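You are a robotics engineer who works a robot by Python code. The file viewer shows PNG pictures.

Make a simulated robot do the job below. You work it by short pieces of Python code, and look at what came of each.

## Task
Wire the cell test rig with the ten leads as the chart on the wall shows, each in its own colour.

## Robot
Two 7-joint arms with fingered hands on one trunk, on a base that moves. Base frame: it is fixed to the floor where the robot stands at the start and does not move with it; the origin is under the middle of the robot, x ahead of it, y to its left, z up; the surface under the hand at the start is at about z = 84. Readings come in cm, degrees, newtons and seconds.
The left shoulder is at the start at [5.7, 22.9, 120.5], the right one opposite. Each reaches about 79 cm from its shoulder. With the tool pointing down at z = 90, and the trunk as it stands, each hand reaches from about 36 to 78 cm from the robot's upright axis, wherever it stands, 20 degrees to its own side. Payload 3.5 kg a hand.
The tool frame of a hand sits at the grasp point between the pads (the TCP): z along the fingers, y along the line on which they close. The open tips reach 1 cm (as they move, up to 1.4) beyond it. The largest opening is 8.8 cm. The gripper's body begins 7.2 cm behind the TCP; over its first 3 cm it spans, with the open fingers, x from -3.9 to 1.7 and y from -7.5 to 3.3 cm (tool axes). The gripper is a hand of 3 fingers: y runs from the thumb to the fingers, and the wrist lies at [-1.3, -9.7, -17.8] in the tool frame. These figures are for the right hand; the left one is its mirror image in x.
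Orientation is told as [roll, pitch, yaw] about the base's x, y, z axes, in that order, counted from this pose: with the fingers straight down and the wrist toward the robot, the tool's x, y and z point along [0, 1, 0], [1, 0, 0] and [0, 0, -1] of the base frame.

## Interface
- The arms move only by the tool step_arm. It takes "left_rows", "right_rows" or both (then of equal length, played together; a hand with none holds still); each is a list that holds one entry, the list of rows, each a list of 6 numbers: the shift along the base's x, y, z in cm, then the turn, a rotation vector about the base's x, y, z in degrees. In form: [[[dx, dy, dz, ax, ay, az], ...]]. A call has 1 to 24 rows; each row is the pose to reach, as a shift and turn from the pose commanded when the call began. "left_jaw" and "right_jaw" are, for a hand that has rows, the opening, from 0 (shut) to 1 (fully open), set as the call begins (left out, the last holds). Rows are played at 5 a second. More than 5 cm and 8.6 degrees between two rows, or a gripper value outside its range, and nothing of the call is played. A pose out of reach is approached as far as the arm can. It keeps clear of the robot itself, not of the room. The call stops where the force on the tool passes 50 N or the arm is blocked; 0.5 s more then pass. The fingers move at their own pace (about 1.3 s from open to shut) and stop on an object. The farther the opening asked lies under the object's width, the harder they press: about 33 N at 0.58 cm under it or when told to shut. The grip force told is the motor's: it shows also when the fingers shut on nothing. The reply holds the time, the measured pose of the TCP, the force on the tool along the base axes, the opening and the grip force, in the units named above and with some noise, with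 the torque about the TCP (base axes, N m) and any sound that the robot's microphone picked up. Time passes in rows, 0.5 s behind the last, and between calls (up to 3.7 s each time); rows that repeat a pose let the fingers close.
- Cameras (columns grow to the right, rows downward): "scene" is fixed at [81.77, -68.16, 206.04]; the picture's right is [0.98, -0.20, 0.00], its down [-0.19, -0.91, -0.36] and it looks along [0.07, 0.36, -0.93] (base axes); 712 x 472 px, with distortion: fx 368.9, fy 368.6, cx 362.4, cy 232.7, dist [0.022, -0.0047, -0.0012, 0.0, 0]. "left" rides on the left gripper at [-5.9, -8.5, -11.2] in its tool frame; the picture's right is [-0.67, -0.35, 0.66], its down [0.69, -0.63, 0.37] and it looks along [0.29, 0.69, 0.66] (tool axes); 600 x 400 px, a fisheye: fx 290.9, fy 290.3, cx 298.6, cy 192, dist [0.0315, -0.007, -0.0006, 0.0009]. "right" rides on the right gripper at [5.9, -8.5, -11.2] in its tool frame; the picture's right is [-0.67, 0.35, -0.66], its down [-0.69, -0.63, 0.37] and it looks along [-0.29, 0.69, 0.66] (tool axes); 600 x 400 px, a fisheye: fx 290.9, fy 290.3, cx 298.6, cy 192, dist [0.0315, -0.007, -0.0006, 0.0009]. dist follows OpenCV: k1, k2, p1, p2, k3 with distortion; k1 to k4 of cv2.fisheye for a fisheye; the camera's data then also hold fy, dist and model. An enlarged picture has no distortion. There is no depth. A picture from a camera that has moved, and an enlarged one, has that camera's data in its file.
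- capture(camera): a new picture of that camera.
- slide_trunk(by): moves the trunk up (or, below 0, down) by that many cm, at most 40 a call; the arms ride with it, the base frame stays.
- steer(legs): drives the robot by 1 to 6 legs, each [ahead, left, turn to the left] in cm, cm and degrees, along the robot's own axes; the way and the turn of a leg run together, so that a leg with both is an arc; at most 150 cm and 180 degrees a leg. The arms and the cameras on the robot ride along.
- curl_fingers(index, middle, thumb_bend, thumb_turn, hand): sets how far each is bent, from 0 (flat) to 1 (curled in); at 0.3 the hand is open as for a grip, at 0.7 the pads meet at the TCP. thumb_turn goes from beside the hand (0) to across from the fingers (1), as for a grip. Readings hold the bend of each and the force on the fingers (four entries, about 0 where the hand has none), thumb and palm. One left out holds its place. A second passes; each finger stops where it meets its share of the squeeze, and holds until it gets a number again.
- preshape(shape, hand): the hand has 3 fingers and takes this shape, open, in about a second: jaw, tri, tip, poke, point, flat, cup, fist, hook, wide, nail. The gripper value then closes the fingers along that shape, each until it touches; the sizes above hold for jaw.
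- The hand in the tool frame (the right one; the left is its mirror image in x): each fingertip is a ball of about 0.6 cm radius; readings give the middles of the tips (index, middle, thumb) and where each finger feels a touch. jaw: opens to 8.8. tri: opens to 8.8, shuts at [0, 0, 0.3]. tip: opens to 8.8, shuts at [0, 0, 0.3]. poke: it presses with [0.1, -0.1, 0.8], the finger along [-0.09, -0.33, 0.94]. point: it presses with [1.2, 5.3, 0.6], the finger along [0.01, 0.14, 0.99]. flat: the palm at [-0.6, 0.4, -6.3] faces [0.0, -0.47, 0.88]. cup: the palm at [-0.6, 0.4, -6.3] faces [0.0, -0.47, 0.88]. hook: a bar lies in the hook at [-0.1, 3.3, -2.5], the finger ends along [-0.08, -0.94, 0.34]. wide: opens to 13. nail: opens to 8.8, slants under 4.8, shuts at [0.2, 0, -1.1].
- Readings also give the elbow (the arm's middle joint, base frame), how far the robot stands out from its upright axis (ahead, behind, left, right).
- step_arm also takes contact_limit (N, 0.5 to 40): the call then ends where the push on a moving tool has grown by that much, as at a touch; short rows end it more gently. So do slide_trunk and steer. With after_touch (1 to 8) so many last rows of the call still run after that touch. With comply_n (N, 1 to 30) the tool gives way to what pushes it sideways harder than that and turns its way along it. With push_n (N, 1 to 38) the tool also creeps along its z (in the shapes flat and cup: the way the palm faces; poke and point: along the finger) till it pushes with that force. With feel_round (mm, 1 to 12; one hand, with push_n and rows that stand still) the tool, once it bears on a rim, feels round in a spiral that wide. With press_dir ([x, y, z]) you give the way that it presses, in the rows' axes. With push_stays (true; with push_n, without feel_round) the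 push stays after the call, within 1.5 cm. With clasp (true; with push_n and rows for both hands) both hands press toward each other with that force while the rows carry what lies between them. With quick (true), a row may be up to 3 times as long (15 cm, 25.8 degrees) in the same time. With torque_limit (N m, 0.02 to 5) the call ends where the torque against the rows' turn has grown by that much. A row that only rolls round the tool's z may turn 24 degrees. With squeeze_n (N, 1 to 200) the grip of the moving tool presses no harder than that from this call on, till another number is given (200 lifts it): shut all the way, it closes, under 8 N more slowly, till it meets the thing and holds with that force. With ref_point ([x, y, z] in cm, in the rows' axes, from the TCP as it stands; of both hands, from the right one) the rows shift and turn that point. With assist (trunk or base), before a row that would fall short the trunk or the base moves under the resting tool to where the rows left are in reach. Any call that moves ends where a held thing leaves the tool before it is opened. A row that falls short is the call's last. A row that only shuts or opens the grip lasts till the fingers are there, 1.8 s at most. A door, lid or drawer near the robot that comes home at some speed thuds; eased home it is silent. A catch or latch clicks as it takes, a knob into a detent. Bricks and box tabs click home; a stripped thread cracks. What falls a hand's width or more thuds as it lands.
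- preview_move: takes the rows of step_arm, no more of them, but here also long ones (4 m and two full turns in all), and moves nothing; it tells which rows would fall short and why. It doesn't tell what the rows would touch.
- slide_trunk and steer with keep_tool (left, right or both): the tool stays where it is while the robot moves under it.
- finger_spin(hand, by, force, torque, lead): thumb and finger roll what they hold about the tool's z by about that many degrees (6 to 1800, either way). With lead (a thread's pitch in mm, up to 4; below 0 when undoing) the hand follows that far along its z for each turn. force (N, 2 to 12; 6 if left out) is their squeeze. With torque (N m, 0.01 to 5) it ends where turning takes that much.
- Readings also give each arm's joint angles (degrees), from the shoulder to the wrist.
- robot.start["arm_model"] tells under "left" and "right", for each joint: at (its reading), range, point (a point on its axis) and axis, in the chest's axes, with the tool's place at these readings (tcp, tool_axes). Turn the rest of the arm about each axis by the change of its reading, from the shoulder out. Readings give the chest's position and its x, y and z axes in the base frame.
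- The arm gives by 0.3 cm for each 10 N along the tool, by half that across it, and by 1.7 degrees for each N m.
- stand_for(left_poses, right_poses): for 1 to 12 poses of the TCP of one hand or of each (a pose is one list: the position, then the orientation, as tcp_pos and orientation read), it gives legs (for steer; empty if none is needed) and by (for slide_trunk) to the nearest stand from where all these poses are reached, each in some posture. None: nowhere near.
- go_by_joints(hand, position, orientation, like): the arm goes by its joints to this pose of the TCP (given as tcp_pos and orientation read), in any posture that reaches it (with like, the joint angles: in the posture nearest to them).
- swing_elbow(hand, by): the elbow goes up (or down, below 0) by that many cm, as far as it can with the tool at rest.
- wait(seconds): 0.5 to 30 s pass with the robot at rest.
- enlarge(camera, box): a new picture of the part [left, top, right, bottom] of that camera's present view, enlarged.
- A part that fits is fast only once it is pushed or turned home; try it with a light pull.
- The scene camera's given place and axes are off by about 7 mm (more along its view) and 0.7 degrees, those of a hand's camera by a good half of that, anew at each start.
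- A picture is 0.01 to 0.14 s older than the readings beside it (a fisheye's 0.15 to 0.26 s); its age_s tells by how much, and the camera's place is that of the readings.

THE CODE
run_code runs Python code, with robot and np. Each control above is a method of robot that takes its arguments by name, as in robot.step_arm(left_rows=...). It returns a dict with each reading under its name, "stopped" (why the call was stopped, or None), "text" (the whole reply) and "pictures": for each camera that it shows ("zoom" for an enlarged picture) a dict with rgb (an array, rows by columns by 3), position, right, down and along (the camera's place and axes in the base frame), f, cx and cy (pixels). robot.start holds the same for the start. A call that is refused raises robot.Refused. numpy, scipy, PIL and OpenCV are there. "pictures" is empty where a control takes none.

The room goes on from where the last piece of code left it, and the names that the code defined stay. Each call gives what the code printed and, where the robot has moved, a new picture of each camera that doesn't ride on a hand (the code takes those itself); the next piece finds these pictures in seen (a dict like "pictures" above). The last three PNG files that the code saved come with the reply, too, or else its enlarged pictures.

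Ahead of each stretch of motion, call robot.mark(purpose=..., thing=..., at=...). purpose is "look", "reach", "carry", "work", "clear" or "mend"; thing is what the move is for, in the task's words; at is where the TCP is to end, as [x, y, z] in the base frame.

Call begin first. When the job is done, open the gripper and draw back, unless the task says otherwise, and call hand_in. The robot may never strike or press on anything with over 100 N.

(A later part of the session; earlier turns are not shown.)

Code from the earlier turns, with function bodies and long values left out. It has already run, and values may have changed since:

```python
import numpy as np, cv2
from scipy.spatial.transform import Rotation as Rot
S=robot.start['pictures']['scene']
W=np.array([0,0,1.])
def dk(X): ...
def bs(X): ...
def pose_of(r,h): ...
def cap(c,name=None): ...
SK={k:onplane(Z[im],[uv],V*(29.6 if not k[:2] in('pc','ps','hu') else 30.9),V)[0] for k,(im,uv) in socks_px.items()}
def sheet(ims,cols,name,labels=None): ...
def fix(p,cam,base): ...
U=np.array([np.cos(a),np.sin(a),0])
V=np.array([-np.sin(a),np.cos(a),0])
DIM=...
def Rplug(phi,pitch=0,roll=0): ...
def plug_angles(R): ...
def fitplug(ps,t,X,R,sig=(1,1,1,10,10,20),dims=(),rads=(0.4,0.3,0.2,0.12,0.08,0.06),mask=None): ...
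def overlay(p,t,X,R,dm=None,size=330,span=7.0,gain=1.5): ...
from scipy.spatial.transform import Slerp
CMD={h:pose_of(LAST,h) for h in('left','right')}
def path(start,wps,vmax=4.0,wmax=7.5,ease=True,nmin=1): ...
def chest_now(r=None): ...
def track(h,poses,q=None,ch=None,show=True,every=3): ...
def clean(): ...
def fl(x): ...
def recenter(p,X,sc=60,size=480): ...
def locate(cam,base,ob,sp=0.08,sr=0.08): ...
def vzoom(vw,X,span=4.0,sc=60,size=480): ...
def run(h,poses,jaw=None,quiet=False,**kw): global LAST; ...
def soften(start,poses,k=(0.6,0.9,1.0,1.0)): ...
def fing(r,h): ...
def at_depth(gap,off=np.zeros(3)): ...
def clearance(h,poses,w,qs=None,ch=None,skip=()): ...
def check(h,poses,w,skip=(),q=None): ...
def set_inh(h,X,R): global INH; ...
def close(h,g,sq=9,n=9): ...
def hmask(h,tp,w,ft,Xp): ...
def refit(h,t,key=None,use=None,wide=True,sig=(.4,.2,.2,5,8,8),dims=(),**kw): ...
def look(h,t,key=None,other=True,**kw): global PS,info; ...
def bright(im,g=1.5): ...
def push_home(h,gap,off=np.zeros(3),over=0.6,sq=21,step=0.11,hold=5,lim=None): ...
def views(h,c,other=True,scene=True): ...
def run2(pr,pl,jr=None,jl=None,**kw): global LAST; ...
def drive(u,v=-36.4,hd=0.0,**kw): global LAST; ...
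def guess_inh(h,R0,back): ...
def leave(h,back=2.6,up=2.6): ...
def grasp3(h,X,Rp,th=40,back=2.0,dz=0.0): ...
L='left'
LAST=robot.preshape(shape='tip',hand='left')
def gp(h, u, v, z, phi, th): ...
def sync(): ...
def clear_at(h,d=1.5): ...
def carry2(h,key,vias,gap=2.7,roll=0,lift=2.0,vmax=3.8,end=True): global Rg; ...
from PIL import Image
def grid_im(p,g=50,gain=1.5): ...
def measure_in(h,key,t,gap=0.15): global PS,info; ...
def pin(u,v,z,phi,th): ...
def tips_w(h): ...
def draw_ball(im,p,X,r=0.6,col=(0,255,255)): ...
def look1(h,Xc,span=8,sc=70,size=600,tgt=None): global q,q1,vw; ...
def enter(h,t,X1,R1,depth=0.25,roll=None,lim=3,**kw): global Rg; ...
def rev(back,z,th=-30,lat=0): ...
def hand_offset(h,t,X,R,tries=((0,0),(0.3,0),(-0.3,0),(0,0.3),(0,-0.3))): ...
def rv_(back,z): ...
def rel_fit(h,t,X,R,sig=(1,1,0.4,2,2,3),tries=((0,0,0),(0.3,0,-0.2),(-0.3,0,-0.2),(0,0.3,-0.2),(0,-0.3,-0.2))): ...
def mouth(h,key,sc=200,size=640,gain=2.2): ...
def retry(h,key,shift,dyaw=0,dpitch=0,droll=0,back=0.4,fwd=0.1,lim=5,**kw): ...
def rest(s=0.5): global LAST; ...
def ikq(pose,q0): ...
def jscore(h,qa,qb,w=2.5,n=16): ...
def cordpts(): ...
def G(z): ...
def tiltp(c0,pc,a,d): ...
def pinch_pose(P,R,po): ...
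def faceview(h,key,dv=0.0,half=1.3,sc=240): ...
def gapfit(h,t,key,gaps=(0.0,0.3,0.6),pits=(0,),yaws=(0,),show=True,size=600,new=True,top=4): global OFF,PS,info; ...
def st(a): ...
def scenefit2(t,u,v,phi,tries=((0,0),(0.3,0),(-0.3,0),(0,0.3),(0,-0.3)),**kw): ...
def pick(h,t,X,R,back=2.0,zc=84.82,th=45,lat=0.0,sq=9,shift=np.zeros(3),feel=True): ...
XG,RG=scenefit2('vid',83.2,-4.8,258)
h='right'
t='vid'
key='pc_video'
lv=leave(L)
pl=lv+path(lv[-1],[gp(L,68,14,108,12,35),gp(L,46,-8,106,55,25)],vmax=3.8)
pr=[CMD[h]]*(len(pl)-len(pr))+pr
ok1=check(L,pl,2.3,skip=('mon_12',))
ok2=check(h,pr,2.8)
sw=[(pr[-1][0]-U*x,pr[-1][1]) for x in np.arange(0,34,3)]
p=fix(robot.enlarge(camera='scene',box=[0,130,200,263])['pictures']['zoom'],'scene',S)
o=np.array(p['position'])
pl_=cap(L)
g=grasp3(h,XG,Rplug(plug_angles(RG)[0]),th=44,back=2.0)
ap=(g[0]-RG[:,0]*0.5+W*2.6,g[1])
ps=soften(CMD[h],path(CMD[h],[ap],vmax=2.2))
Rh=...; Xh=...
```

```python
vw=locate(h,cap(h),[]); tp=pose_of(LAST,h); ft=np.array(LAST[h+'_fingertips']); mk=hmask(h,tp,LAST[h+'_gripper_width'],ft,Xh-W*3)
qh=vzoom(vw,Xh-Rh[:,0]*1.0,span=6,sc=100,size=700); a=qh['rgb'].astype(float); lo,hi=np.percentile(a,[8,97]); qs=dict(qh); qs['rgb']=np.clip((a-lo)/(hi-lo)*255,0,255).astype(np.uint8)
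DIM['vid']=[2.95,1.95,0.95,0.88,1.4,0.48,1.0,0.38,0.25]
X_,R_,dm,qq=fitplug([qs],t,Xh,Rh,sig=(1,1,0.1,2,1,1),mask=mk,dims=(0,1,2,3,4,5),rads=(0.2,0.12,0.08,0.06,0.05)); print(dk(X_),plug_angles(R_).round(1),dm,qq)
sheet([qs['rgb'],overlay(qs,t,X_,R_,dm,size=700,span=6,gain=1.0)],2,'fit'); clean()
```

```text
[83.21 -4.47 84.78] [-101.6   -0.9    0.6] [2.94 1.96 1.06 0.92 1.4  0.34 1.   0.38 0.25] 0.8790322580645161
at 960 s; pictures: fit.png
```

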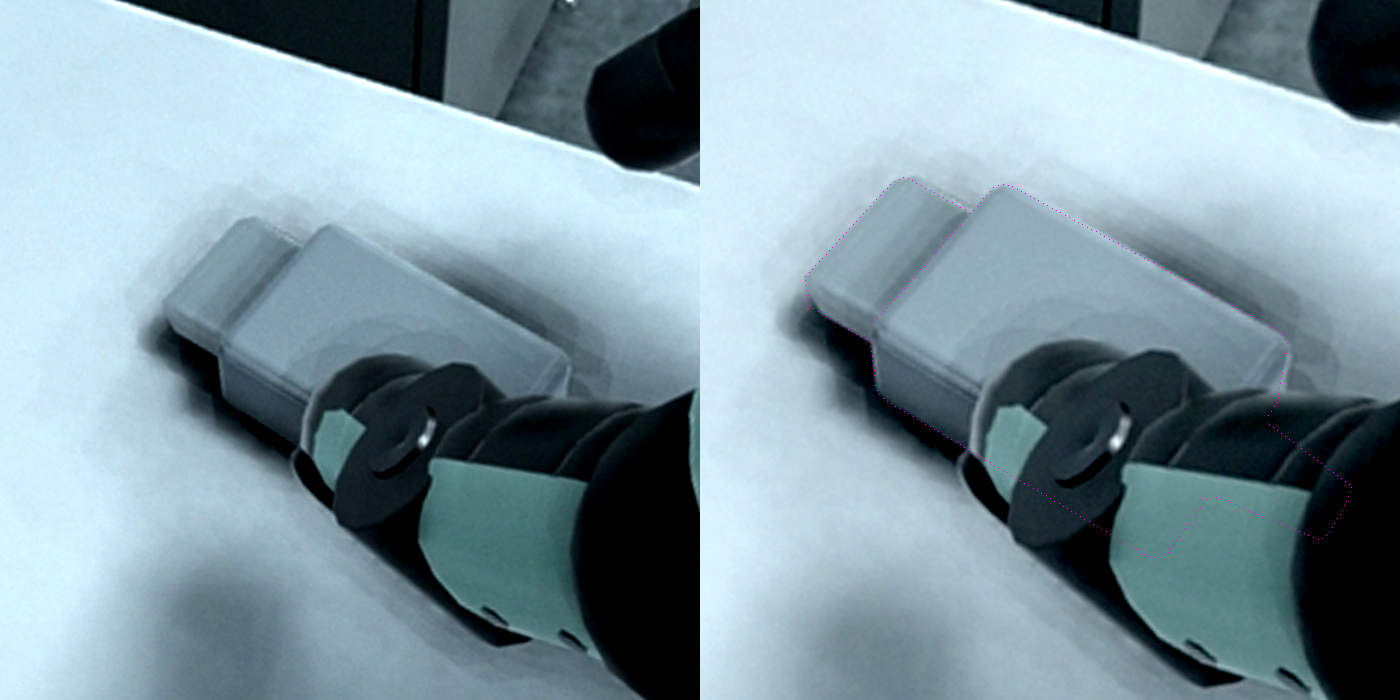

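```python
DIM['vid']=[2.95,1.96,1.05,0.9,1.4,0.4,1.0,0.38,0.25]
Xg=X_.copy(); Xg[2]=84.73
Rf=pick(h,t,Xg,R_,back=2.0,zc=84.9,th=45)
if not LAST['stopped']:
    c=CMD[h]; r=run(h,[(c[0]-W*x,c[1]) for x in np.arange(0.06,0.4,0.06)],contact_limit=1.5); print(tips_w(h)[:,2])
rest(); print(dk(LAST.get(h+'_mean force',[0,0,0])))
Xh,Rh=rel_fit(h,t,Xg,R_,sig=(1,1,0.15,2,2,3))
```

```text
t 962.2 right tcp [81.2  -4.02 85.18] ang [-101.6    5.    -0.1] F [-0.2 -1.   0.1] w 2.87 gf 0.1 q [78, 54, -107, 93, -120, 126, 34] {}
   tips in plug frame [[-1.84, -1.95, 0.23], [-1.91, 2.12, 0.23]] z [84.96 84.96]
t 963.3 right tcp [81.21 -4.11 84.93] ang [-101.6    5.    -0.1] F [-0.3  0.5  1. ] w 2.89 gf 0.0 q [78, 54, -107, 93, -120, 126, 34] {}
  !! stopped/off stopped in row 3 (right hand): the force on the tool changed by as much as was asked; the commanded pose now lies on the row's line, as far along as the tool got 0.21 0.1
[84.71 84.71]
[0.09 0.18 0.61]
  plug [83.17 -4.4  84.85] [-102.    -1.1    0.3] q 0.67 tips in plug frame [[-1.74, -2.2, -0.02], [-1.83, 1.82, 0.09]]
at 964 s; pictures: scene, off.png
```

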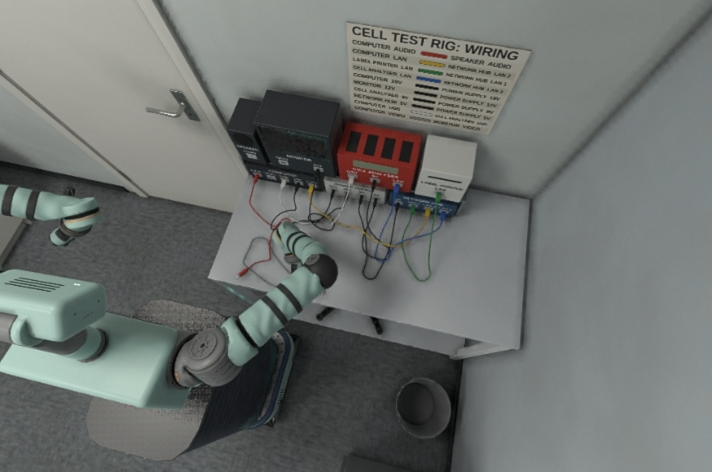

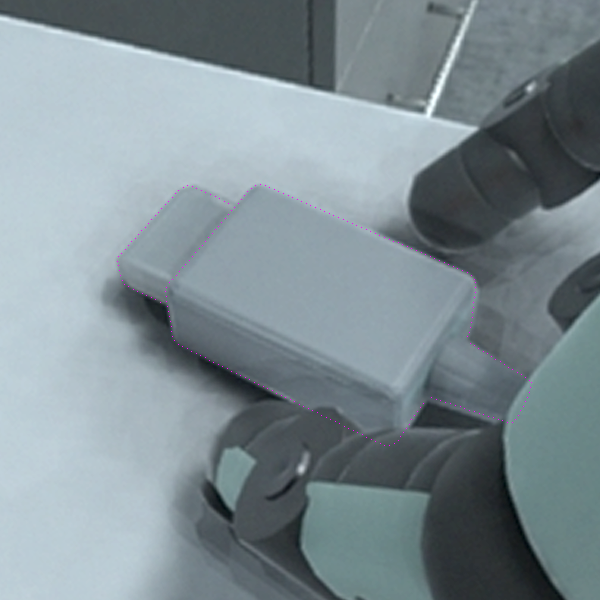

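```python
g=(CMD[h][0]-Rf[:,0]*0.22+Rf[:,1]*0.15,CMD[h][1]); r=close(h,g,sq=8,n=9); print(((tips_w(h)-Xh)@Rf).round(2),dk(r.get(h+'_mean force',[0,0,0])))
ft=np.array(r[h+'_fingertips'])
if 2.4<ft[0][1]-ft[2][1]<3.2 and abs(ft[0][0]-ft[2][0])<0.4:
    INH=guess_inh(h,Rf,1.95)
    ps=carry2(h,key,[((82,-3,89.5),268),((77,2,91.5),298),((66,9.5,92.5),333),((56,18,91),355)],gap=2.7)
    if check(h,ps,1.7):
        robot.mark(purpose='carry',thing='grey plug to COMPUTER VIDEO',at=fl(ps[-1][0]))
        r=run(h,ps); fing(r,h); rest()
        X1,R1=look(h,t,key,other=False,pit=(-8,0,8,16)); clean()
```

```text
t 966.4 right tcp [80.91 -3.78 84.99] ang [-101.6    5.    -0.1] F [ 0.5 -0.2  1.4] w 1.58 gf 3.3 q [78, 53, -107, 92, -119, 127, 34] {}
   tips [[0.01, 1.43, 0.33], [-0.74, -0.33, -4.57], [-0.01, -1.41, 0.25]] ff [3.5, 0.0, 0.1, 0.0, 4.3, 0.0] touch [[-0.04, 1.01, 0.38], None, [-0.08, -1.07, 0.43]] bend [0.62, 0.97, 0.63, 1.0]
[[-2.1  -1.28 -0.09]
 [-2.17  1.56 -0.05]] [0.06 0.11 0.78]
  check 24 rows {'dev': (3.95, 'itip', 22), 'desk': (0.59, 'tip2', 0), 'wall': (17.55, 'itip', 22), 'plugs': (1.32, 'tip2:pc_audio', 22), 'cords': (6.69, 'fore', 0), 'arm': (16.85, 'fore', 16)} | ik ok True [ 101.    8. -128.   59. -135.   88.  -14.] | every row is in reach
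t 972.3 right tcp [54.67 26.82 88.36] ang [ 0.   5.1 -0.1] F [ 0.1 -0.  -0.4] w 1.67 gf 4.0 q [97, 11, -119, 60, -146, 95, -19] {}
   tips [[0.01, 1.43, 0.33], [-0.69, -0.35, -4.55], [-0.01, -1.5, 0.3]] ff [3.4, 0.1, 0.0, 0.0, 3.4, 0.1] touch [[0.01, 0.95, 0.26], None, [0.04, -1.05, 0.34]] bend [0.63, 0.98, 0.63, 1.0]
  cams {'right': (184, 1.0, np.float64(0.22))}
  cand 0.58 [-0.16 -2.07  0.04] [-1.8  0.  -0.3] q 0.64 pinch [-2.56 -0.2  -0.01] 
  cand 0.55 [-0.06 -2.22  0.28] [-2.2 -0.2  0.5] q 0.52 pinch [-2.41 -0.1  -0.25] 
  cand 0.51 [ 0.13 -2.41  0.73] [-7.4 12.4  0.5] q 0.39 pinch [-2.32 -0.11 -0.2 ]
at 973 s; pictures: scene, fit.png
```

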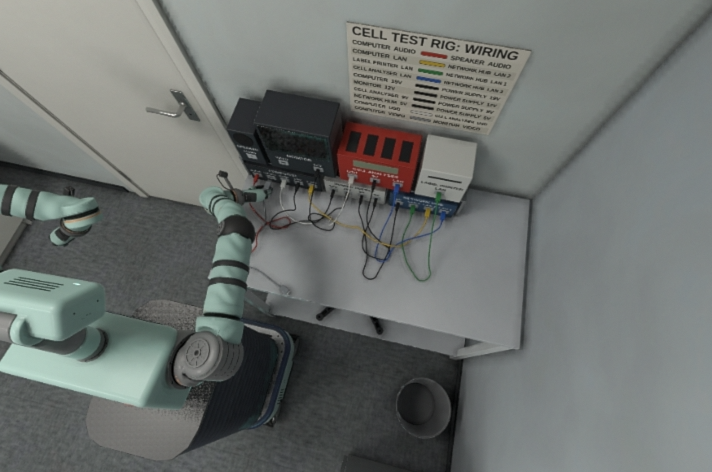

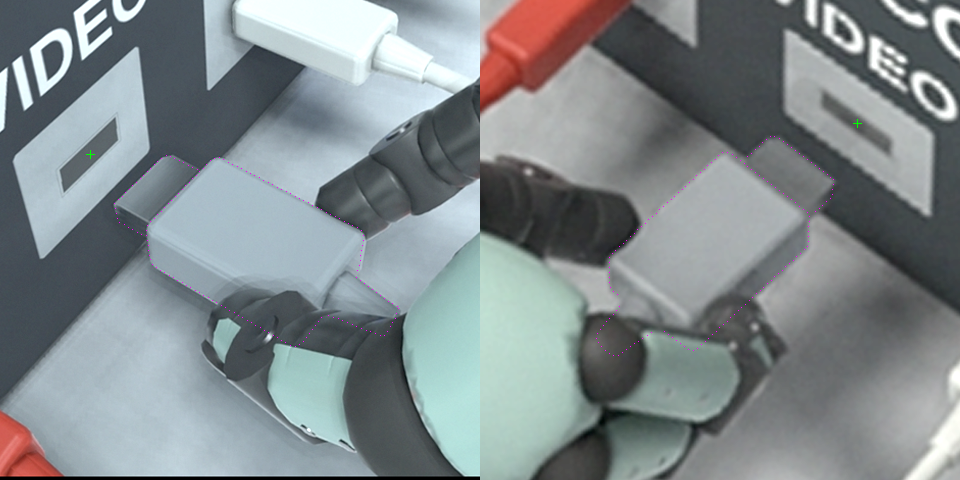

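```python
X1,R1=refit(h,t,key,wide=False,sig=(.8,.3,.3,3,4,4)) if False else (X1,R1)
r=enter(h,t,X1,R1,depth=0.35); rest(); print(dk(LAST.get(h+'_mean force',[0,0,0])))
X_,R_=gapfit(h,t,key,gaps=(0.6,0.75,0.9),pits=(0,),yaws=(0,)); a=Image.open('fit.png').copy(); clear_at(h,0.8); faceview(h,key); a.save('a.png'); clean()
```

```text
t 975.5 right tcp [54.89 28.21 88.49] ang [1.8 4.9 0. ] F [ 0.2 -3.8  0.3] w 1.6 gf 8.3 q [96, 11, -119, 57, -146, 92, -21] {}
   tips [[0.01, 1.43, 0.33], [-0.64, -0.21, -4.78], [-0.01, -1.41, 0.17]] ff [7.3, 0.1, 0.0, 0.0, 6.9, 0.1] touch [[-0.03, 0.99, 0.25], None, [0.07, -1.03, 0.17]] bend [0.62, 1.0, 0.63, 1.0]
[ 0.36 -2.75  0.17]
   [-0.   -0.72  0.02] [ 0.8 -1.3 -1.4] 0.61 at mouth [-0.01  0.    0.  ]
   [-0.   -0.72  0.02] [ 0.8 -1.3 -1.4] 0.6 at mouth [-0.01  0.    0.  ]
   [-0.   -0.72  0.02] [ 0.8 -1.4 -1.5] 0.59 at mouth [-0.01  0.    0.  ]
   off [ 0.12  0.31 -0.05] pinch in plug frame [[-1.9, -1.59, 0.06], [-2.14, 1.18, 0.05]]
  clear [('itip', np.float64(1.6)), ('ttip', np.float64(1.7)), ('idip', np.float64(2.15)), ('tip2', np.float64(2.37))] (0.93, 'mpip:pc_usb', 0)
  view dir [ 0.48  0.45 -0.75] mouth [1.6  0.62]
at 976 s; pictures: scene, fit.png, a.png
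```

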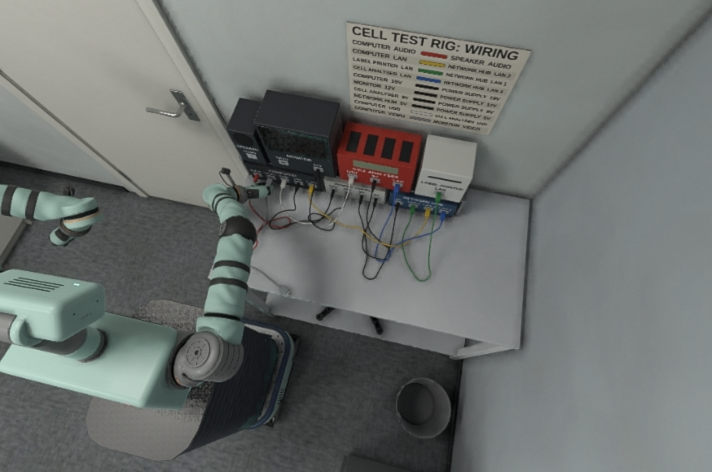

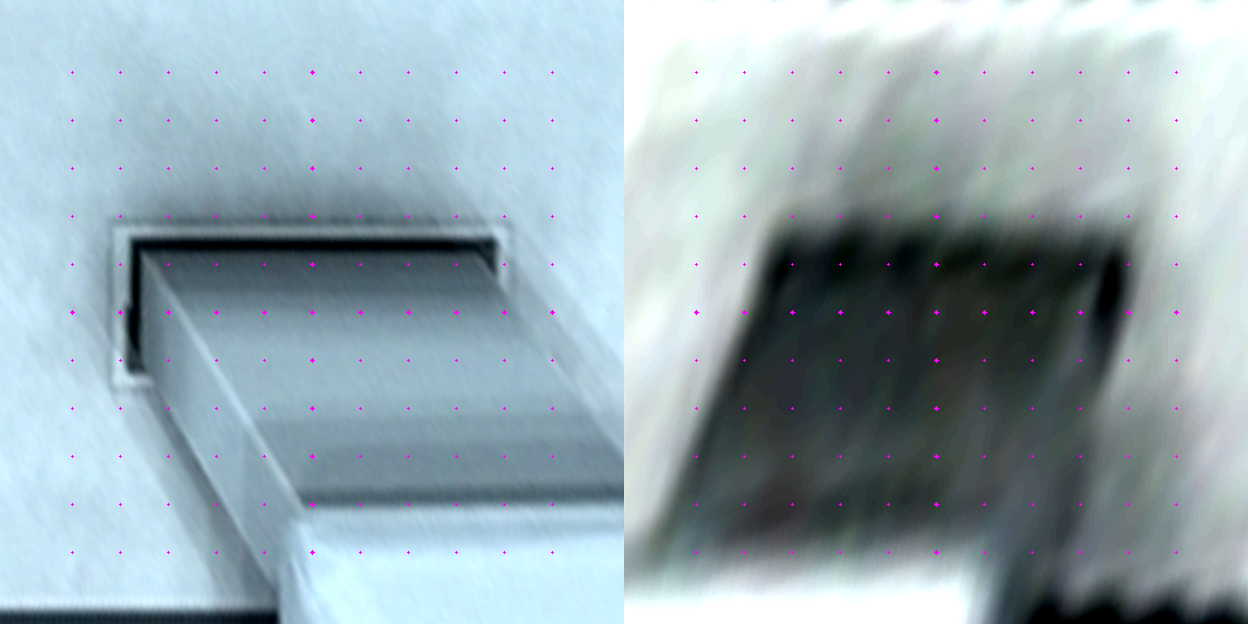

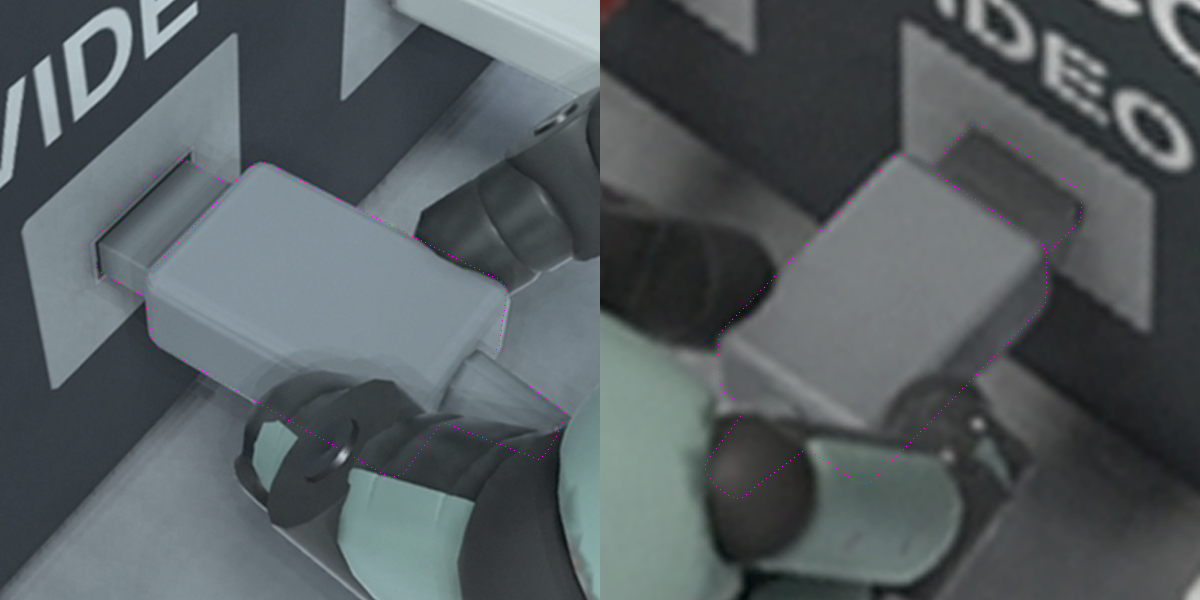

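```python
r=push_home(h,0.72,off=-W*0.08,over=0.0,sq=17,hold=4); print(r.get('heard'))
X_,R_=gapfit(h,t,key,gaps=(0.0,0.25,0.5),pits=(0,4),yaws=(0,))
```

```text
t 977.3 right tcp [54.96 28.3  88.39] ang [1.8 4.9 0. ] F [ 0.5  0.2 -0.2] w 0.07 gf 0.1 q [96, 11, -119, 56, -146, 92, -21] {}
  !! stopped/off stopped in row 5 (right hand): the held thing left the tool; the commanded pose is now the measured one 0.56 0.4
   tips [[0.11, 0.75, 0.37], [-0.81, -0.3, -3.99], [-0.05, -0.68, 0.16]] ff [0.1, 0.1, 0.1, 0.1, 0.0, 0.0] touch None bend [0.68, 0.93, 0.7, 1.0]
   mean [0. 0. 0.]
None
   [-0.   -0.04 -0.02] [2.9 1.2 3.3] 0.44 at mouth [-0.   -0.   -0.02]
   [-0.05 -0.11 -0.01] [6.1 3.5 0.9] 0.44 at mouth [-0.06  0.   -0.01]
   [ 0.04 -0.73 -0.08] [4.9 2.2 1.2] 0.41 at mouth [-0.02 -0.   -0.05]
   [-0.01 -0.05 -0.03] [ 2.6 -0.6  3.5] 0.4 at mouth [-0.02 -0.   -0.03]
   off [-0.07  0.2   0.03] pinch in plug frame [[-2.6, -0.75, 0.13], [-2.84, 0.69, 0.09]]
at 977 s; pictures: scene, fit.png
```

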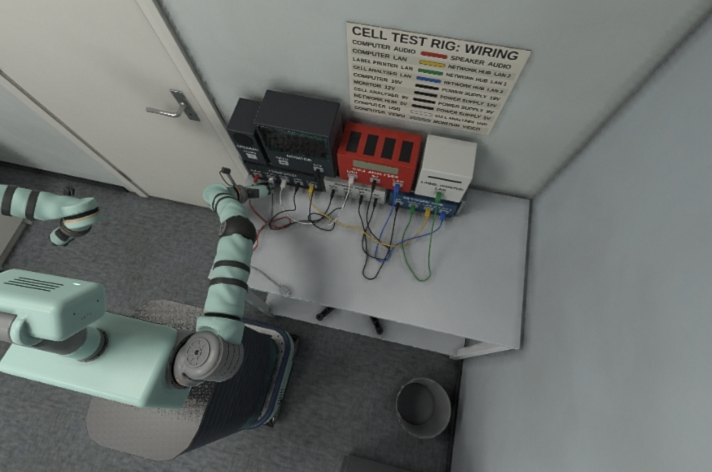

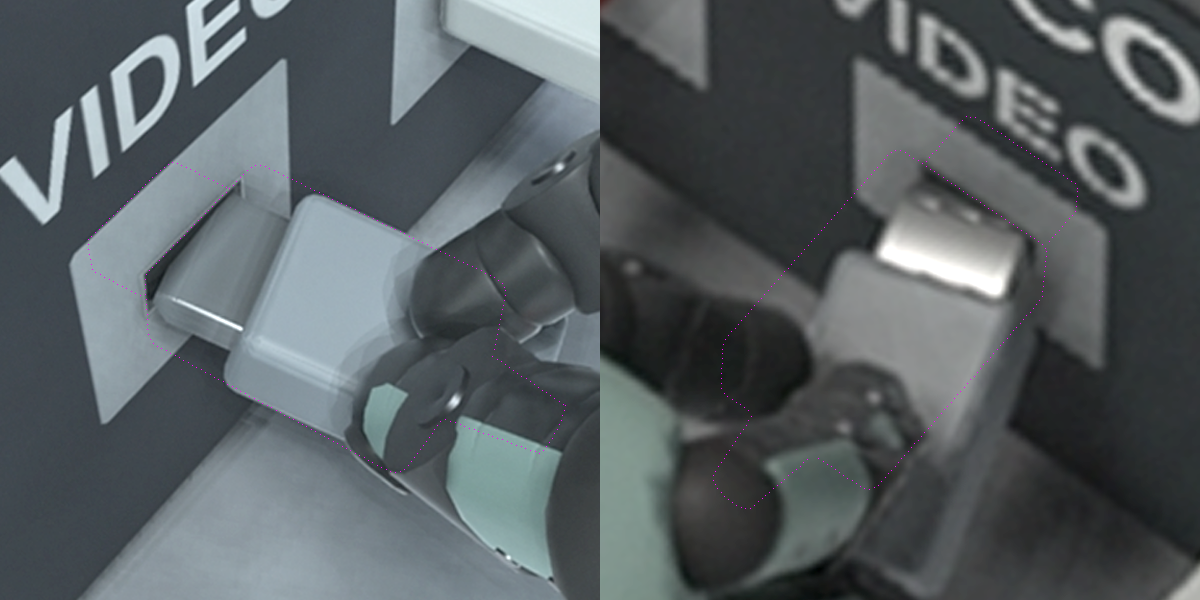

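```python
rest(); print(dk(tips_w(h)-SK[key]))
PS,info=views(h,SK[key]-V*2.0-W*1.0,False)
sheet([bright(recenter(p,SK[key]-V*2.0-W*1.0,70,640)['rgb'],1.2) for p in (PS[0],PS[-1])],2,'fit'); Image.fromarray(cap(h)['rgb']).save('hc.png'); clean()
```

```text
[[ 0.52 -2.86 -0.01]
 [-0.03 -3.21 -0.16]]
at 979 s; pictures: scene, fit.png, hc.png
```

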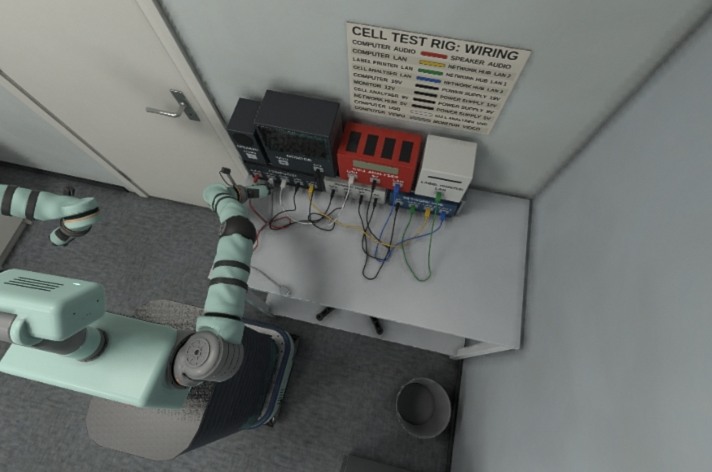

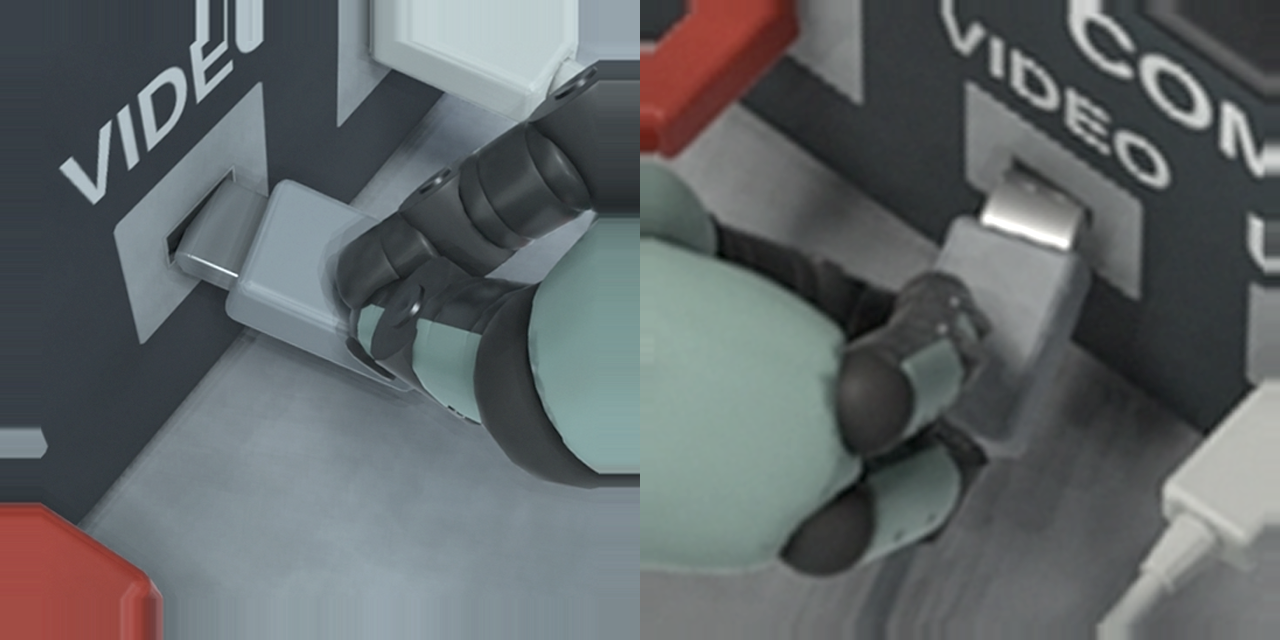

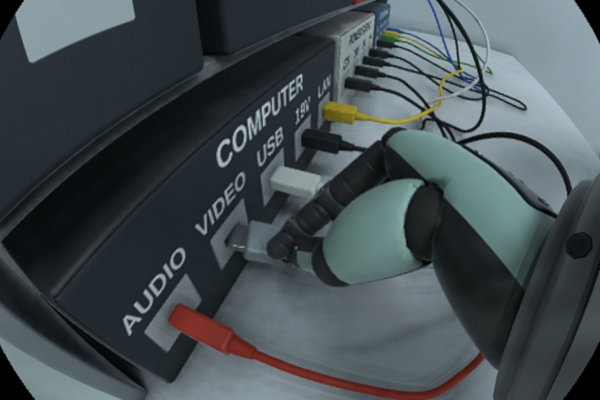

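```python
robot.mark(purpose='mend',thing='grip grey plug anew at COMPUTER VIDEO',at=fl(CMD[h][0]-W*1.2))
c=CMD[h]; r=run(h,[(c[0]+W*0.15,c[1])]*4,jaw=3.0,squeeze_n=6); rest()
PS,info=views(h,SK[key]-V*2.0-W*0.8,False); OFF=info[h]['pos']-locate(h,info[h]['base'],[])['pos']
def freefit(h,t,starts,sig=(.5,.4,.4,6,6,6),top=4,c=None):
    ft=np.array(LAST[h+'_fingertips']); mk=hmask(h,CMD[h],LAST[h+'_gripper_width'],ft,SK[key]-W*4); res=[]
    for X_,R_ in starts:
        X_,R_,dm,qq=fitplug(PS,t,X_,R_,sig=sig,mask=mk,rads=(0.3,0.2,0.12,0.08,0.06,0.05)); res.append((qq,X_,R_))
    res.sort(key=lambda x:-x[0])
    for qq,X_,R_ in res[:top]: print('  ',dk(X_-SK[key]),plug_angles(R_).round(1),round(qq,2),'tip',dk(X_+R_[:,0]*DIM[t][3]-SK[key]))
    qq,X_,R_=res[0]; print('   off',dk(OFF),'tips',((tips_w(h)+OFF-X_)@R_).round(2).tolist())
    sheet([overlay(recenter(p,X_-R_[:,0]*1.2,100,700),t,X_,R_,size=640,span=6.5,gain=1.2) for p in (PS[0],PS[-1])],2,'fit'); clean(); return X_,R_
X_,R_=freefit(h,t,[(SK[key]+bs([0.05,0,-0.08])-Rplug(ya,pi_)[:,0]*0.95,Rplug(ya,pi_,ro)) for ya in(10,18) for pi_ in(15,23,31) for ro in(0,)])
```

```text
t 980.2 right tcp [54.95 28.3  88.37] ang [1.8 4.9 0. ] F [ 0.7  0.6 -0.4] w 2.86 gf 0.0 q [96, 11, -119, 56, -146, 92, -21] {}
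   [ 0.17 -0.77 -0.28] [17.4 14.7 -8.1] 0.6 tip [-0.09  0.06 -0.05]
   [ 0.17 -0.77 -0.27] [17.7 15.1 -8.4] 0.6 tip [-0.1   0.05 -0.04]
   [ 0.16 -0.77 -0.26] [17.7 16.7 -9.2] 0.6 tip [-0.1   0.05 -0.  ]
   [ 0.16 -0.77 -0.28] [17.6 14.8 -7.6] 0.6 tip [-0.1   0.06 -0.05]
   off [-0.04  0.2   0.04] tips [[-2.29, -1.53, 0.68], [-1.2, 2.58, 0.95]]
at 981 s; pictures: scene, fit.png
```

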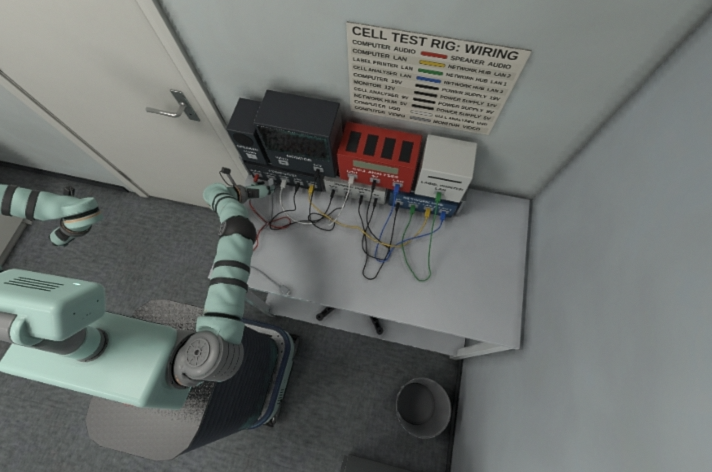

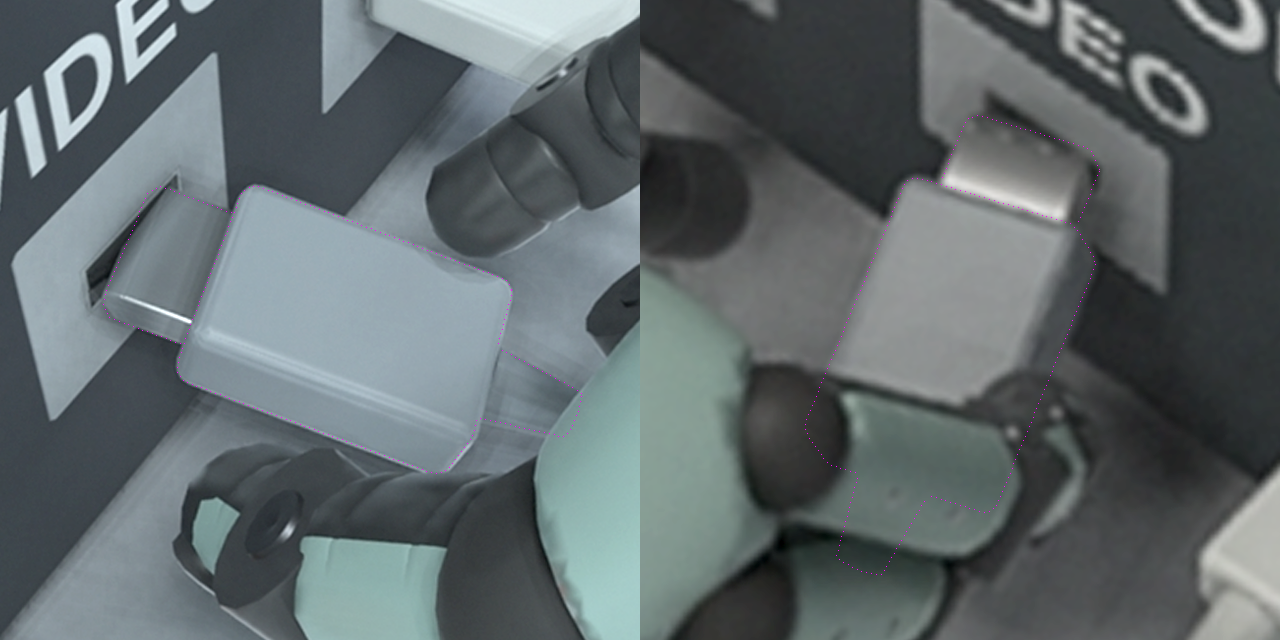

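```python
c=pose_of(LAST,h); po=np.array([0,0,0.28]); bias=c[0]-CMD[h][0]; print(dk(bias))
Rm_=Rplug(14,13,-6); Rg_=grasp3(h,X_,Rm_,th=38)[1]; P=X_-R_[:,0]*1.85-R_[:,2]*0.12-OFF-bias*0.7
g=(P-Rg_@po,Rg_); print(dk(P-SK[key]))
sl=Slerp([0,1],Rot.from_matrix([CMD[h][1],Rg_])); d=g[0]-CMD[h][0]; dz=W*(d@W); dh=d-dz
ps=[(CMD[h][0]+dh*min(1,f*1.6)+dz*max(0,(f-0.3)/0.7),sl(min(1,f*1.4)).as_matrix()) for f in np.linspace(0.14,1,7)]+[g]
res=clearance(h,ps,2.85); print(res)
if res['plugs'][0]>-0.1:
    r=run(h,ps); rest()
    PS,info=views(h,SK[key]-V*2.0-W*0.8,False); OFF=info[h]['pos']-locate(h,info[h]['base'],[])['pos']
    X_,R_=freefit(h,t,[(X_,R_)])
```

```text
[-0.01  0.   -0.17]
[ 0.76 -2.65 -0.79]
{'dev': (1.52, 'itip', 7), 'desk': (2.89, 'tip2', 6), 'wall': (15.12, 'itip', 7), 'plugs': (-0.01, 'idip:pc_usb', 5), 'cords': (15.62, 'palm1', 4), 'arm': (25.82, 'wrist', 0)}
t 982.5 right tcp [55.42 28.5  87.74] ang [13.8 11.  -6.4] F [-0.7  0.5  1. ] w 2.88 gf 0.1 q [96, 13, -126, 65, -158, 88, -12] {}
   [ 0.17 -0.78 -0.26] [ 16.5  15.  -10.5] 0.66 tip [-0.07  0.05 -0.03]
   off [-0.13  0.28  0.05] tips [[-1.82, -1.97, -0.0], [-1.67, 2.28, 0.23]]
at 983 s; pictures: scene, fit.png
```

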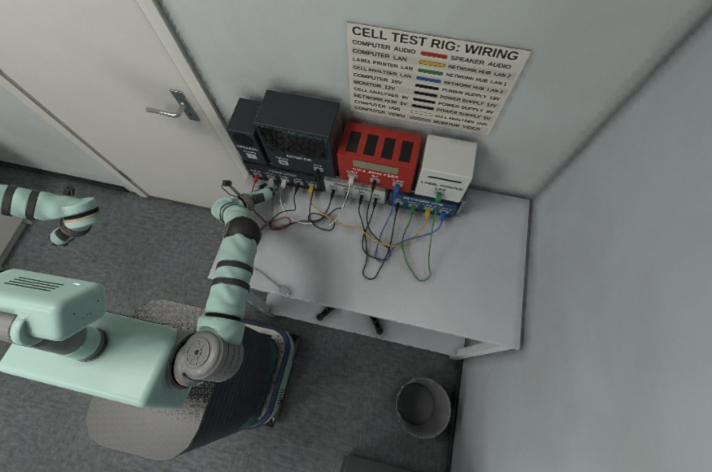

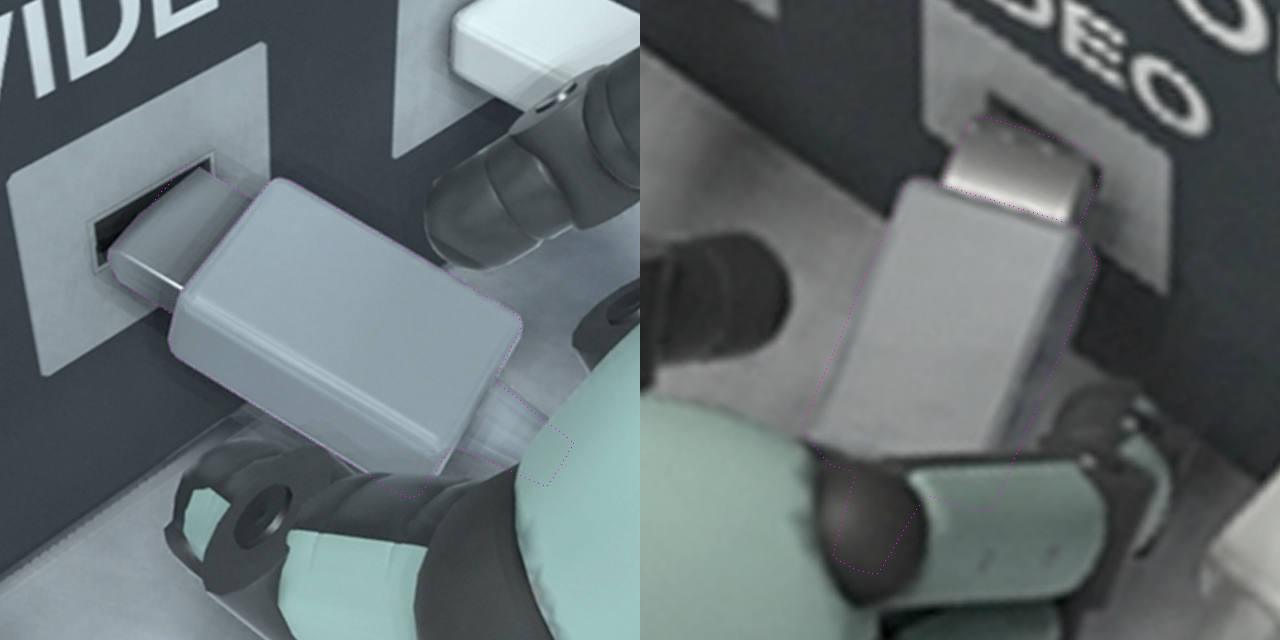

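```python
c=CMD[h]; g=(c[0]-R_[:,2]*0.3-R_[:,1]*0.1-R_[:,0]*0.05,c[1])
run(h,[((c[0]+g[0])/2,c[1]),g,g],quiet=True)
r=close(h,g,sq=7,n=9); print(dk(r.get(h+'_mean force',[0,0,0])))
PS,info=views(h,SK[key]-V*2.0-W*0.8,False); OFF=info[h]['pos']-locate(h,info[h]['base'],[])['pos']
X_,R_=freefit(h,t,[(X_,R_),(X_,Rplug(14,14,-6))])
```

```text
t 986.4 right tcp [55.66 28.74 87.44] ang [13.8 11.  -6.4] F [ 0.1 -0.4  0.5] w 1.61 gf 6.6 q [96, 13, -126, 64, -158, 88, -12] {}
   tips [[0.09, 1.24, 0.4], [-0.67, -0.29, -4.95], [0.01, -1.48, 0.23]] ff [7.3, 0.0, 0.0, 0.0, 7.3, 0.0] touch [[0.12, 0.99, 0.32], None, [-0.07, -1.0, 0.17]] bend [0.63, 1.0, 0.62, 1.0]
[ 0.03 -0.11  0.01]
   [ 0.14 -0.82 -0.24] [ 17.6  14.2 -10.6] 0.69 tip [-0.12  0.02 -0.02]
   [ 0.14 -0.82 -0.24] [17.7 14.2 -9.8] 0.67 tip [-0.13  0.02 -0.02]
   off [-0.04  0.41  0.09] tips [[-1.48, -1.47, -0.41], [-1.49, 1.24, -0.17]]
at 986 s; pictures: scene, fit.png
```

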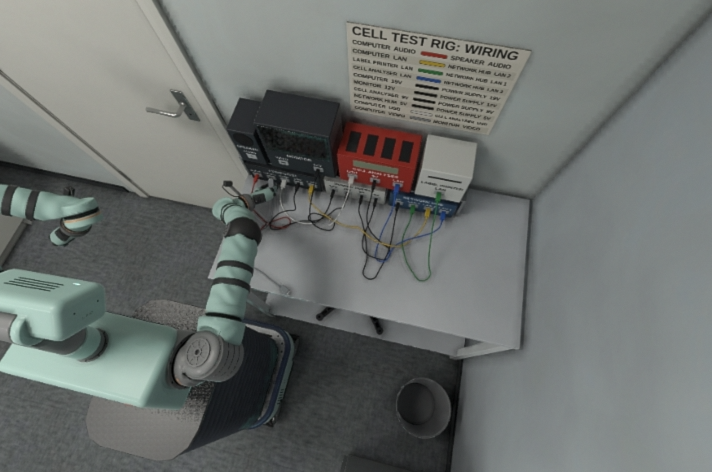

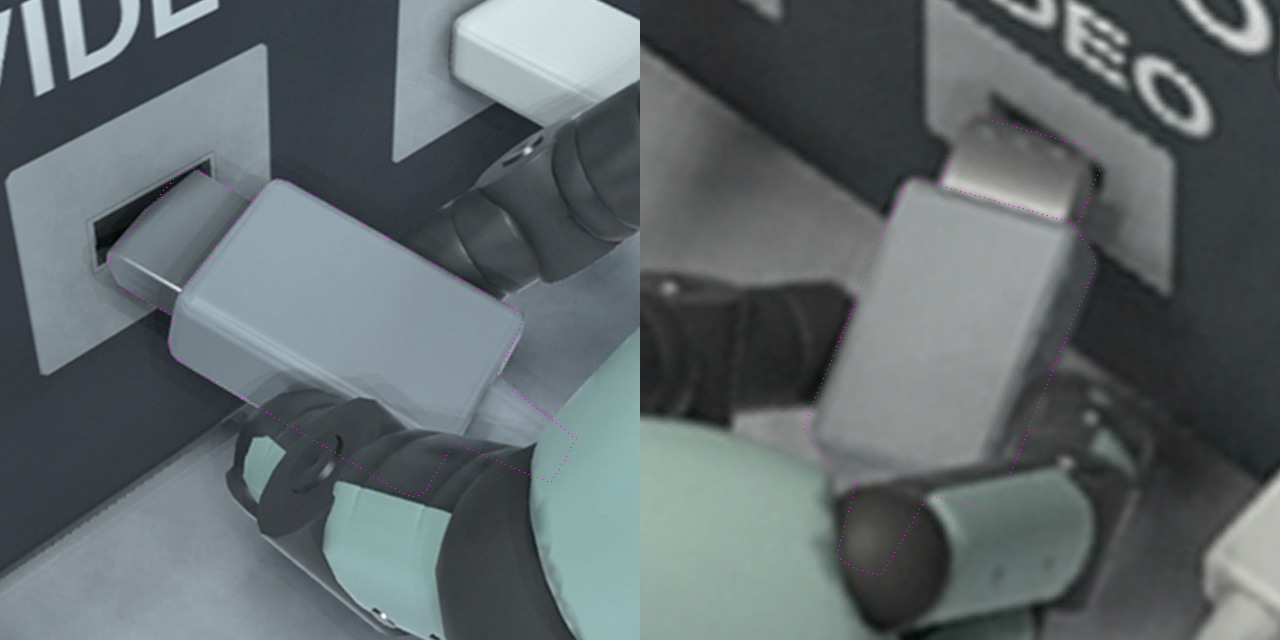

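```python
set_inh(h,X_,R_); Rg=Rplug(0,0,0); c=CMD[h]; tl=DIM[t][3]
tgt=at_depth(tl+0.45)
ps=[(c[0]-V*0.2,c[1])]; ps+=path(ps[-1],[tgt],vmax=0.4,wmax=3.5,ease=False)+[tgt]
print(clearance(h,ps,1.6), dk(tgt[1][:,2]))
robot.mark(purpose='work',thing='grey plug into COMPUTER VIDEO',at=fl(at_depth(0)[0]))
r=run(h,ps); fing(r,h); rest()
PS,info=views(h,SK[key]-V*2.0,False); OFF=info[h]['pos']-locate(h,info[h]['base'],[])['pos']
X1,R1=freefit(h,t,[(SK[key]-V*g0,Rplug(ya,pi_)) for g0 in(1.2,1.45) for ya in(-3,3) for pi_ in(-3,4)],sig=(.4,.3,.3,4,4,4))
```

```text
{'dev': (1.79, 'itip', 0), 'desk': (2.67, 'tip2', 0), 'wall': (15.39, 'itip', 0), 'plugs': (-0.13, 'mpip:pc_usb', 0), 'cords': (15.62, 'palm1', 0), 'arm': (25.63, 'wrist', 8)} [-0.02  0.59 -0.81]
t 988.4 right tcp [54.86 28.09 88.09] ang [-3.  -3.8  3.3] F [ 0.4  0.5 -0.5] w 1.62 gf 6.5 q [95, 10, -115, 49, -136, 92, -32] {}
   tips [[0.03, 1.19, 0.27], [-0.67, -0.29, -4.95], [0.16, -1.61, 0.21]] ff [7.3, 0.0, 0.0, 0.1, 7.1, 0.1] touch [[0.02, 1.03, 0.31], None, [0.12, -1.09, 0.18]] bend [0.63, 1.0, 0.62, 1.0]
   [-0.07 -1.32  0.05] [-1.5  2.4  1.4] 0.72 tip [-0.05 -0.42  0.09]
   [-0.07 -1.32  0.05] [-1.5  2.4  1.4] 0.72 tip [-0.05 -0.42  0.09]
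   [-0.07 -1.32  0.06] [-1.3  2.7  1.7] 0.71 tip [-0.05 -0.42  0.1 ]
   [-0.07 -1.32  0.06] [-1.3  2.7  1.7] 0.71 tip [-0.05 -0.42  0.1 ]
   off [ 0.03  0.14 -0.03] tips [[-1.77, -1.46, -0.37], [-1.61, 1.33, -0.16]]
at 989 s; pictures: scene, fit.png
```

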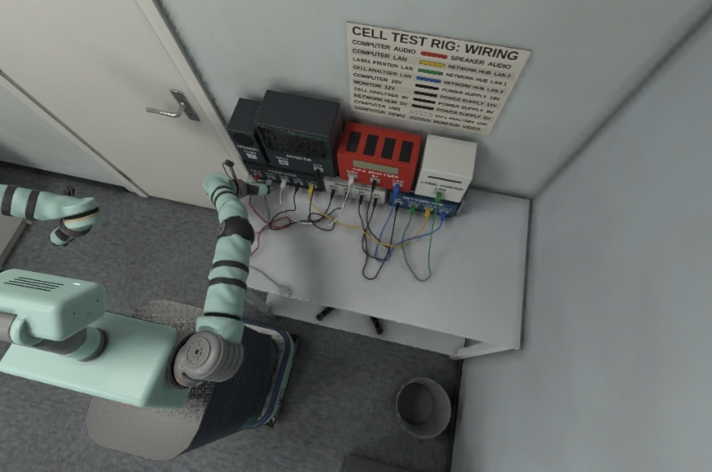

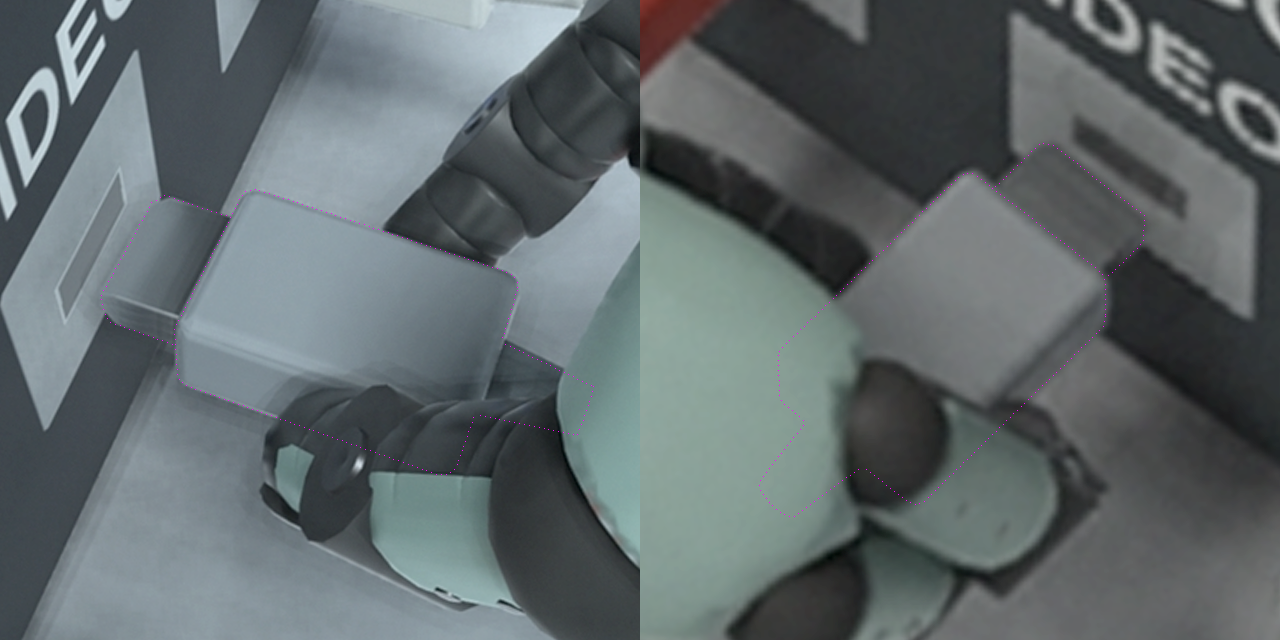

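```python
c=CMD[h]; tip=X1+R1[:,0]*tl-OFF; rv=0.6*Rot.from_matrix(Rplug(0,0,0)@R1.T).as_rotvec(); ds=bs([0.04,0,-0.07])
def P(f,dv):
    Rf=Rot.from_rotvec(f*rv).as_matrix(); return (tip+Rf@(c[0]-tip)+ds*f+V*dv,Rf@c[1])
ps=[P(0.5,0.1),P(1,0.22)]+[P(1,x) for x in np.arange(0.32,0.83,0.1)]; ps+=[ps[-1]]*3
r=run(h,ps,contact_limit=3.5); fing(r,h); rest(); print(dk(LAST.get(h+'_mean force',[0,0,0])))
X_,R_=gapfit(h,t,key,gaps=(0.6,0.75,0.9),pits=(0,),yaws=(0,)); a=Image.open('fit.png').copy(); clear_at(h,0.8); faceview(h,key); a.save('a.png'); clean()
```

```text
t 991.4 right tcp [54.85 28.76 88.09] ang [-2.7 -5.4  2.3] F [ 0.1 -2.8 -0.8] w 1.49 gf 7.3 q [94, 8, -115, 43, -135, 92, -37] {}
   tips [[0.03, 1.19, 0.27], [-0.67, -0.29, -4.95], [-0.04, -1.42, 0.36]] ff [7.5, 0.1, 0.0, 0.1, 6.8, 0.1] touch [[0.04, 1.06, 0.32], None, [0.04, -0.92, 0.24]] bend [0.63, 1.0, 0.63, 1.0]
[ 1.19 -2.67 -0.71]
   [-0.01 -0.73 -0.04] [-1.   1.2 -0.8] 0.71 at mouth [ 0.    0.   -0.02]
   [-0.01 -0.73 -0.03] [-1.   1.3 -1.1] 0.71 at mouth [ 0.01  0.   -0.02]
   [-0.01 -0.73 -0.04] [-1.   1.3 -1. ] 0.71 at mouth [ 0.   -0.   -0.02]
   off [0.08 0.27 0.11] pinch in plug frame [[-1.57, -1.41, -0.22], [-1.49, 1.2, -0.19]]
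  clear [('ttip', np.float64(1.09)), ('itip', np.float64(1.14)), ('cam', np.float64(1.31)), ('tip2', np.float64(1.54))] (1.08, 'mpip:pc_usb', 0)
  view dir [ 0.5   0.27 -0.83] mouth [1.6  0.62]
at 992 s; pictures: scene, fit.png, a.png
```

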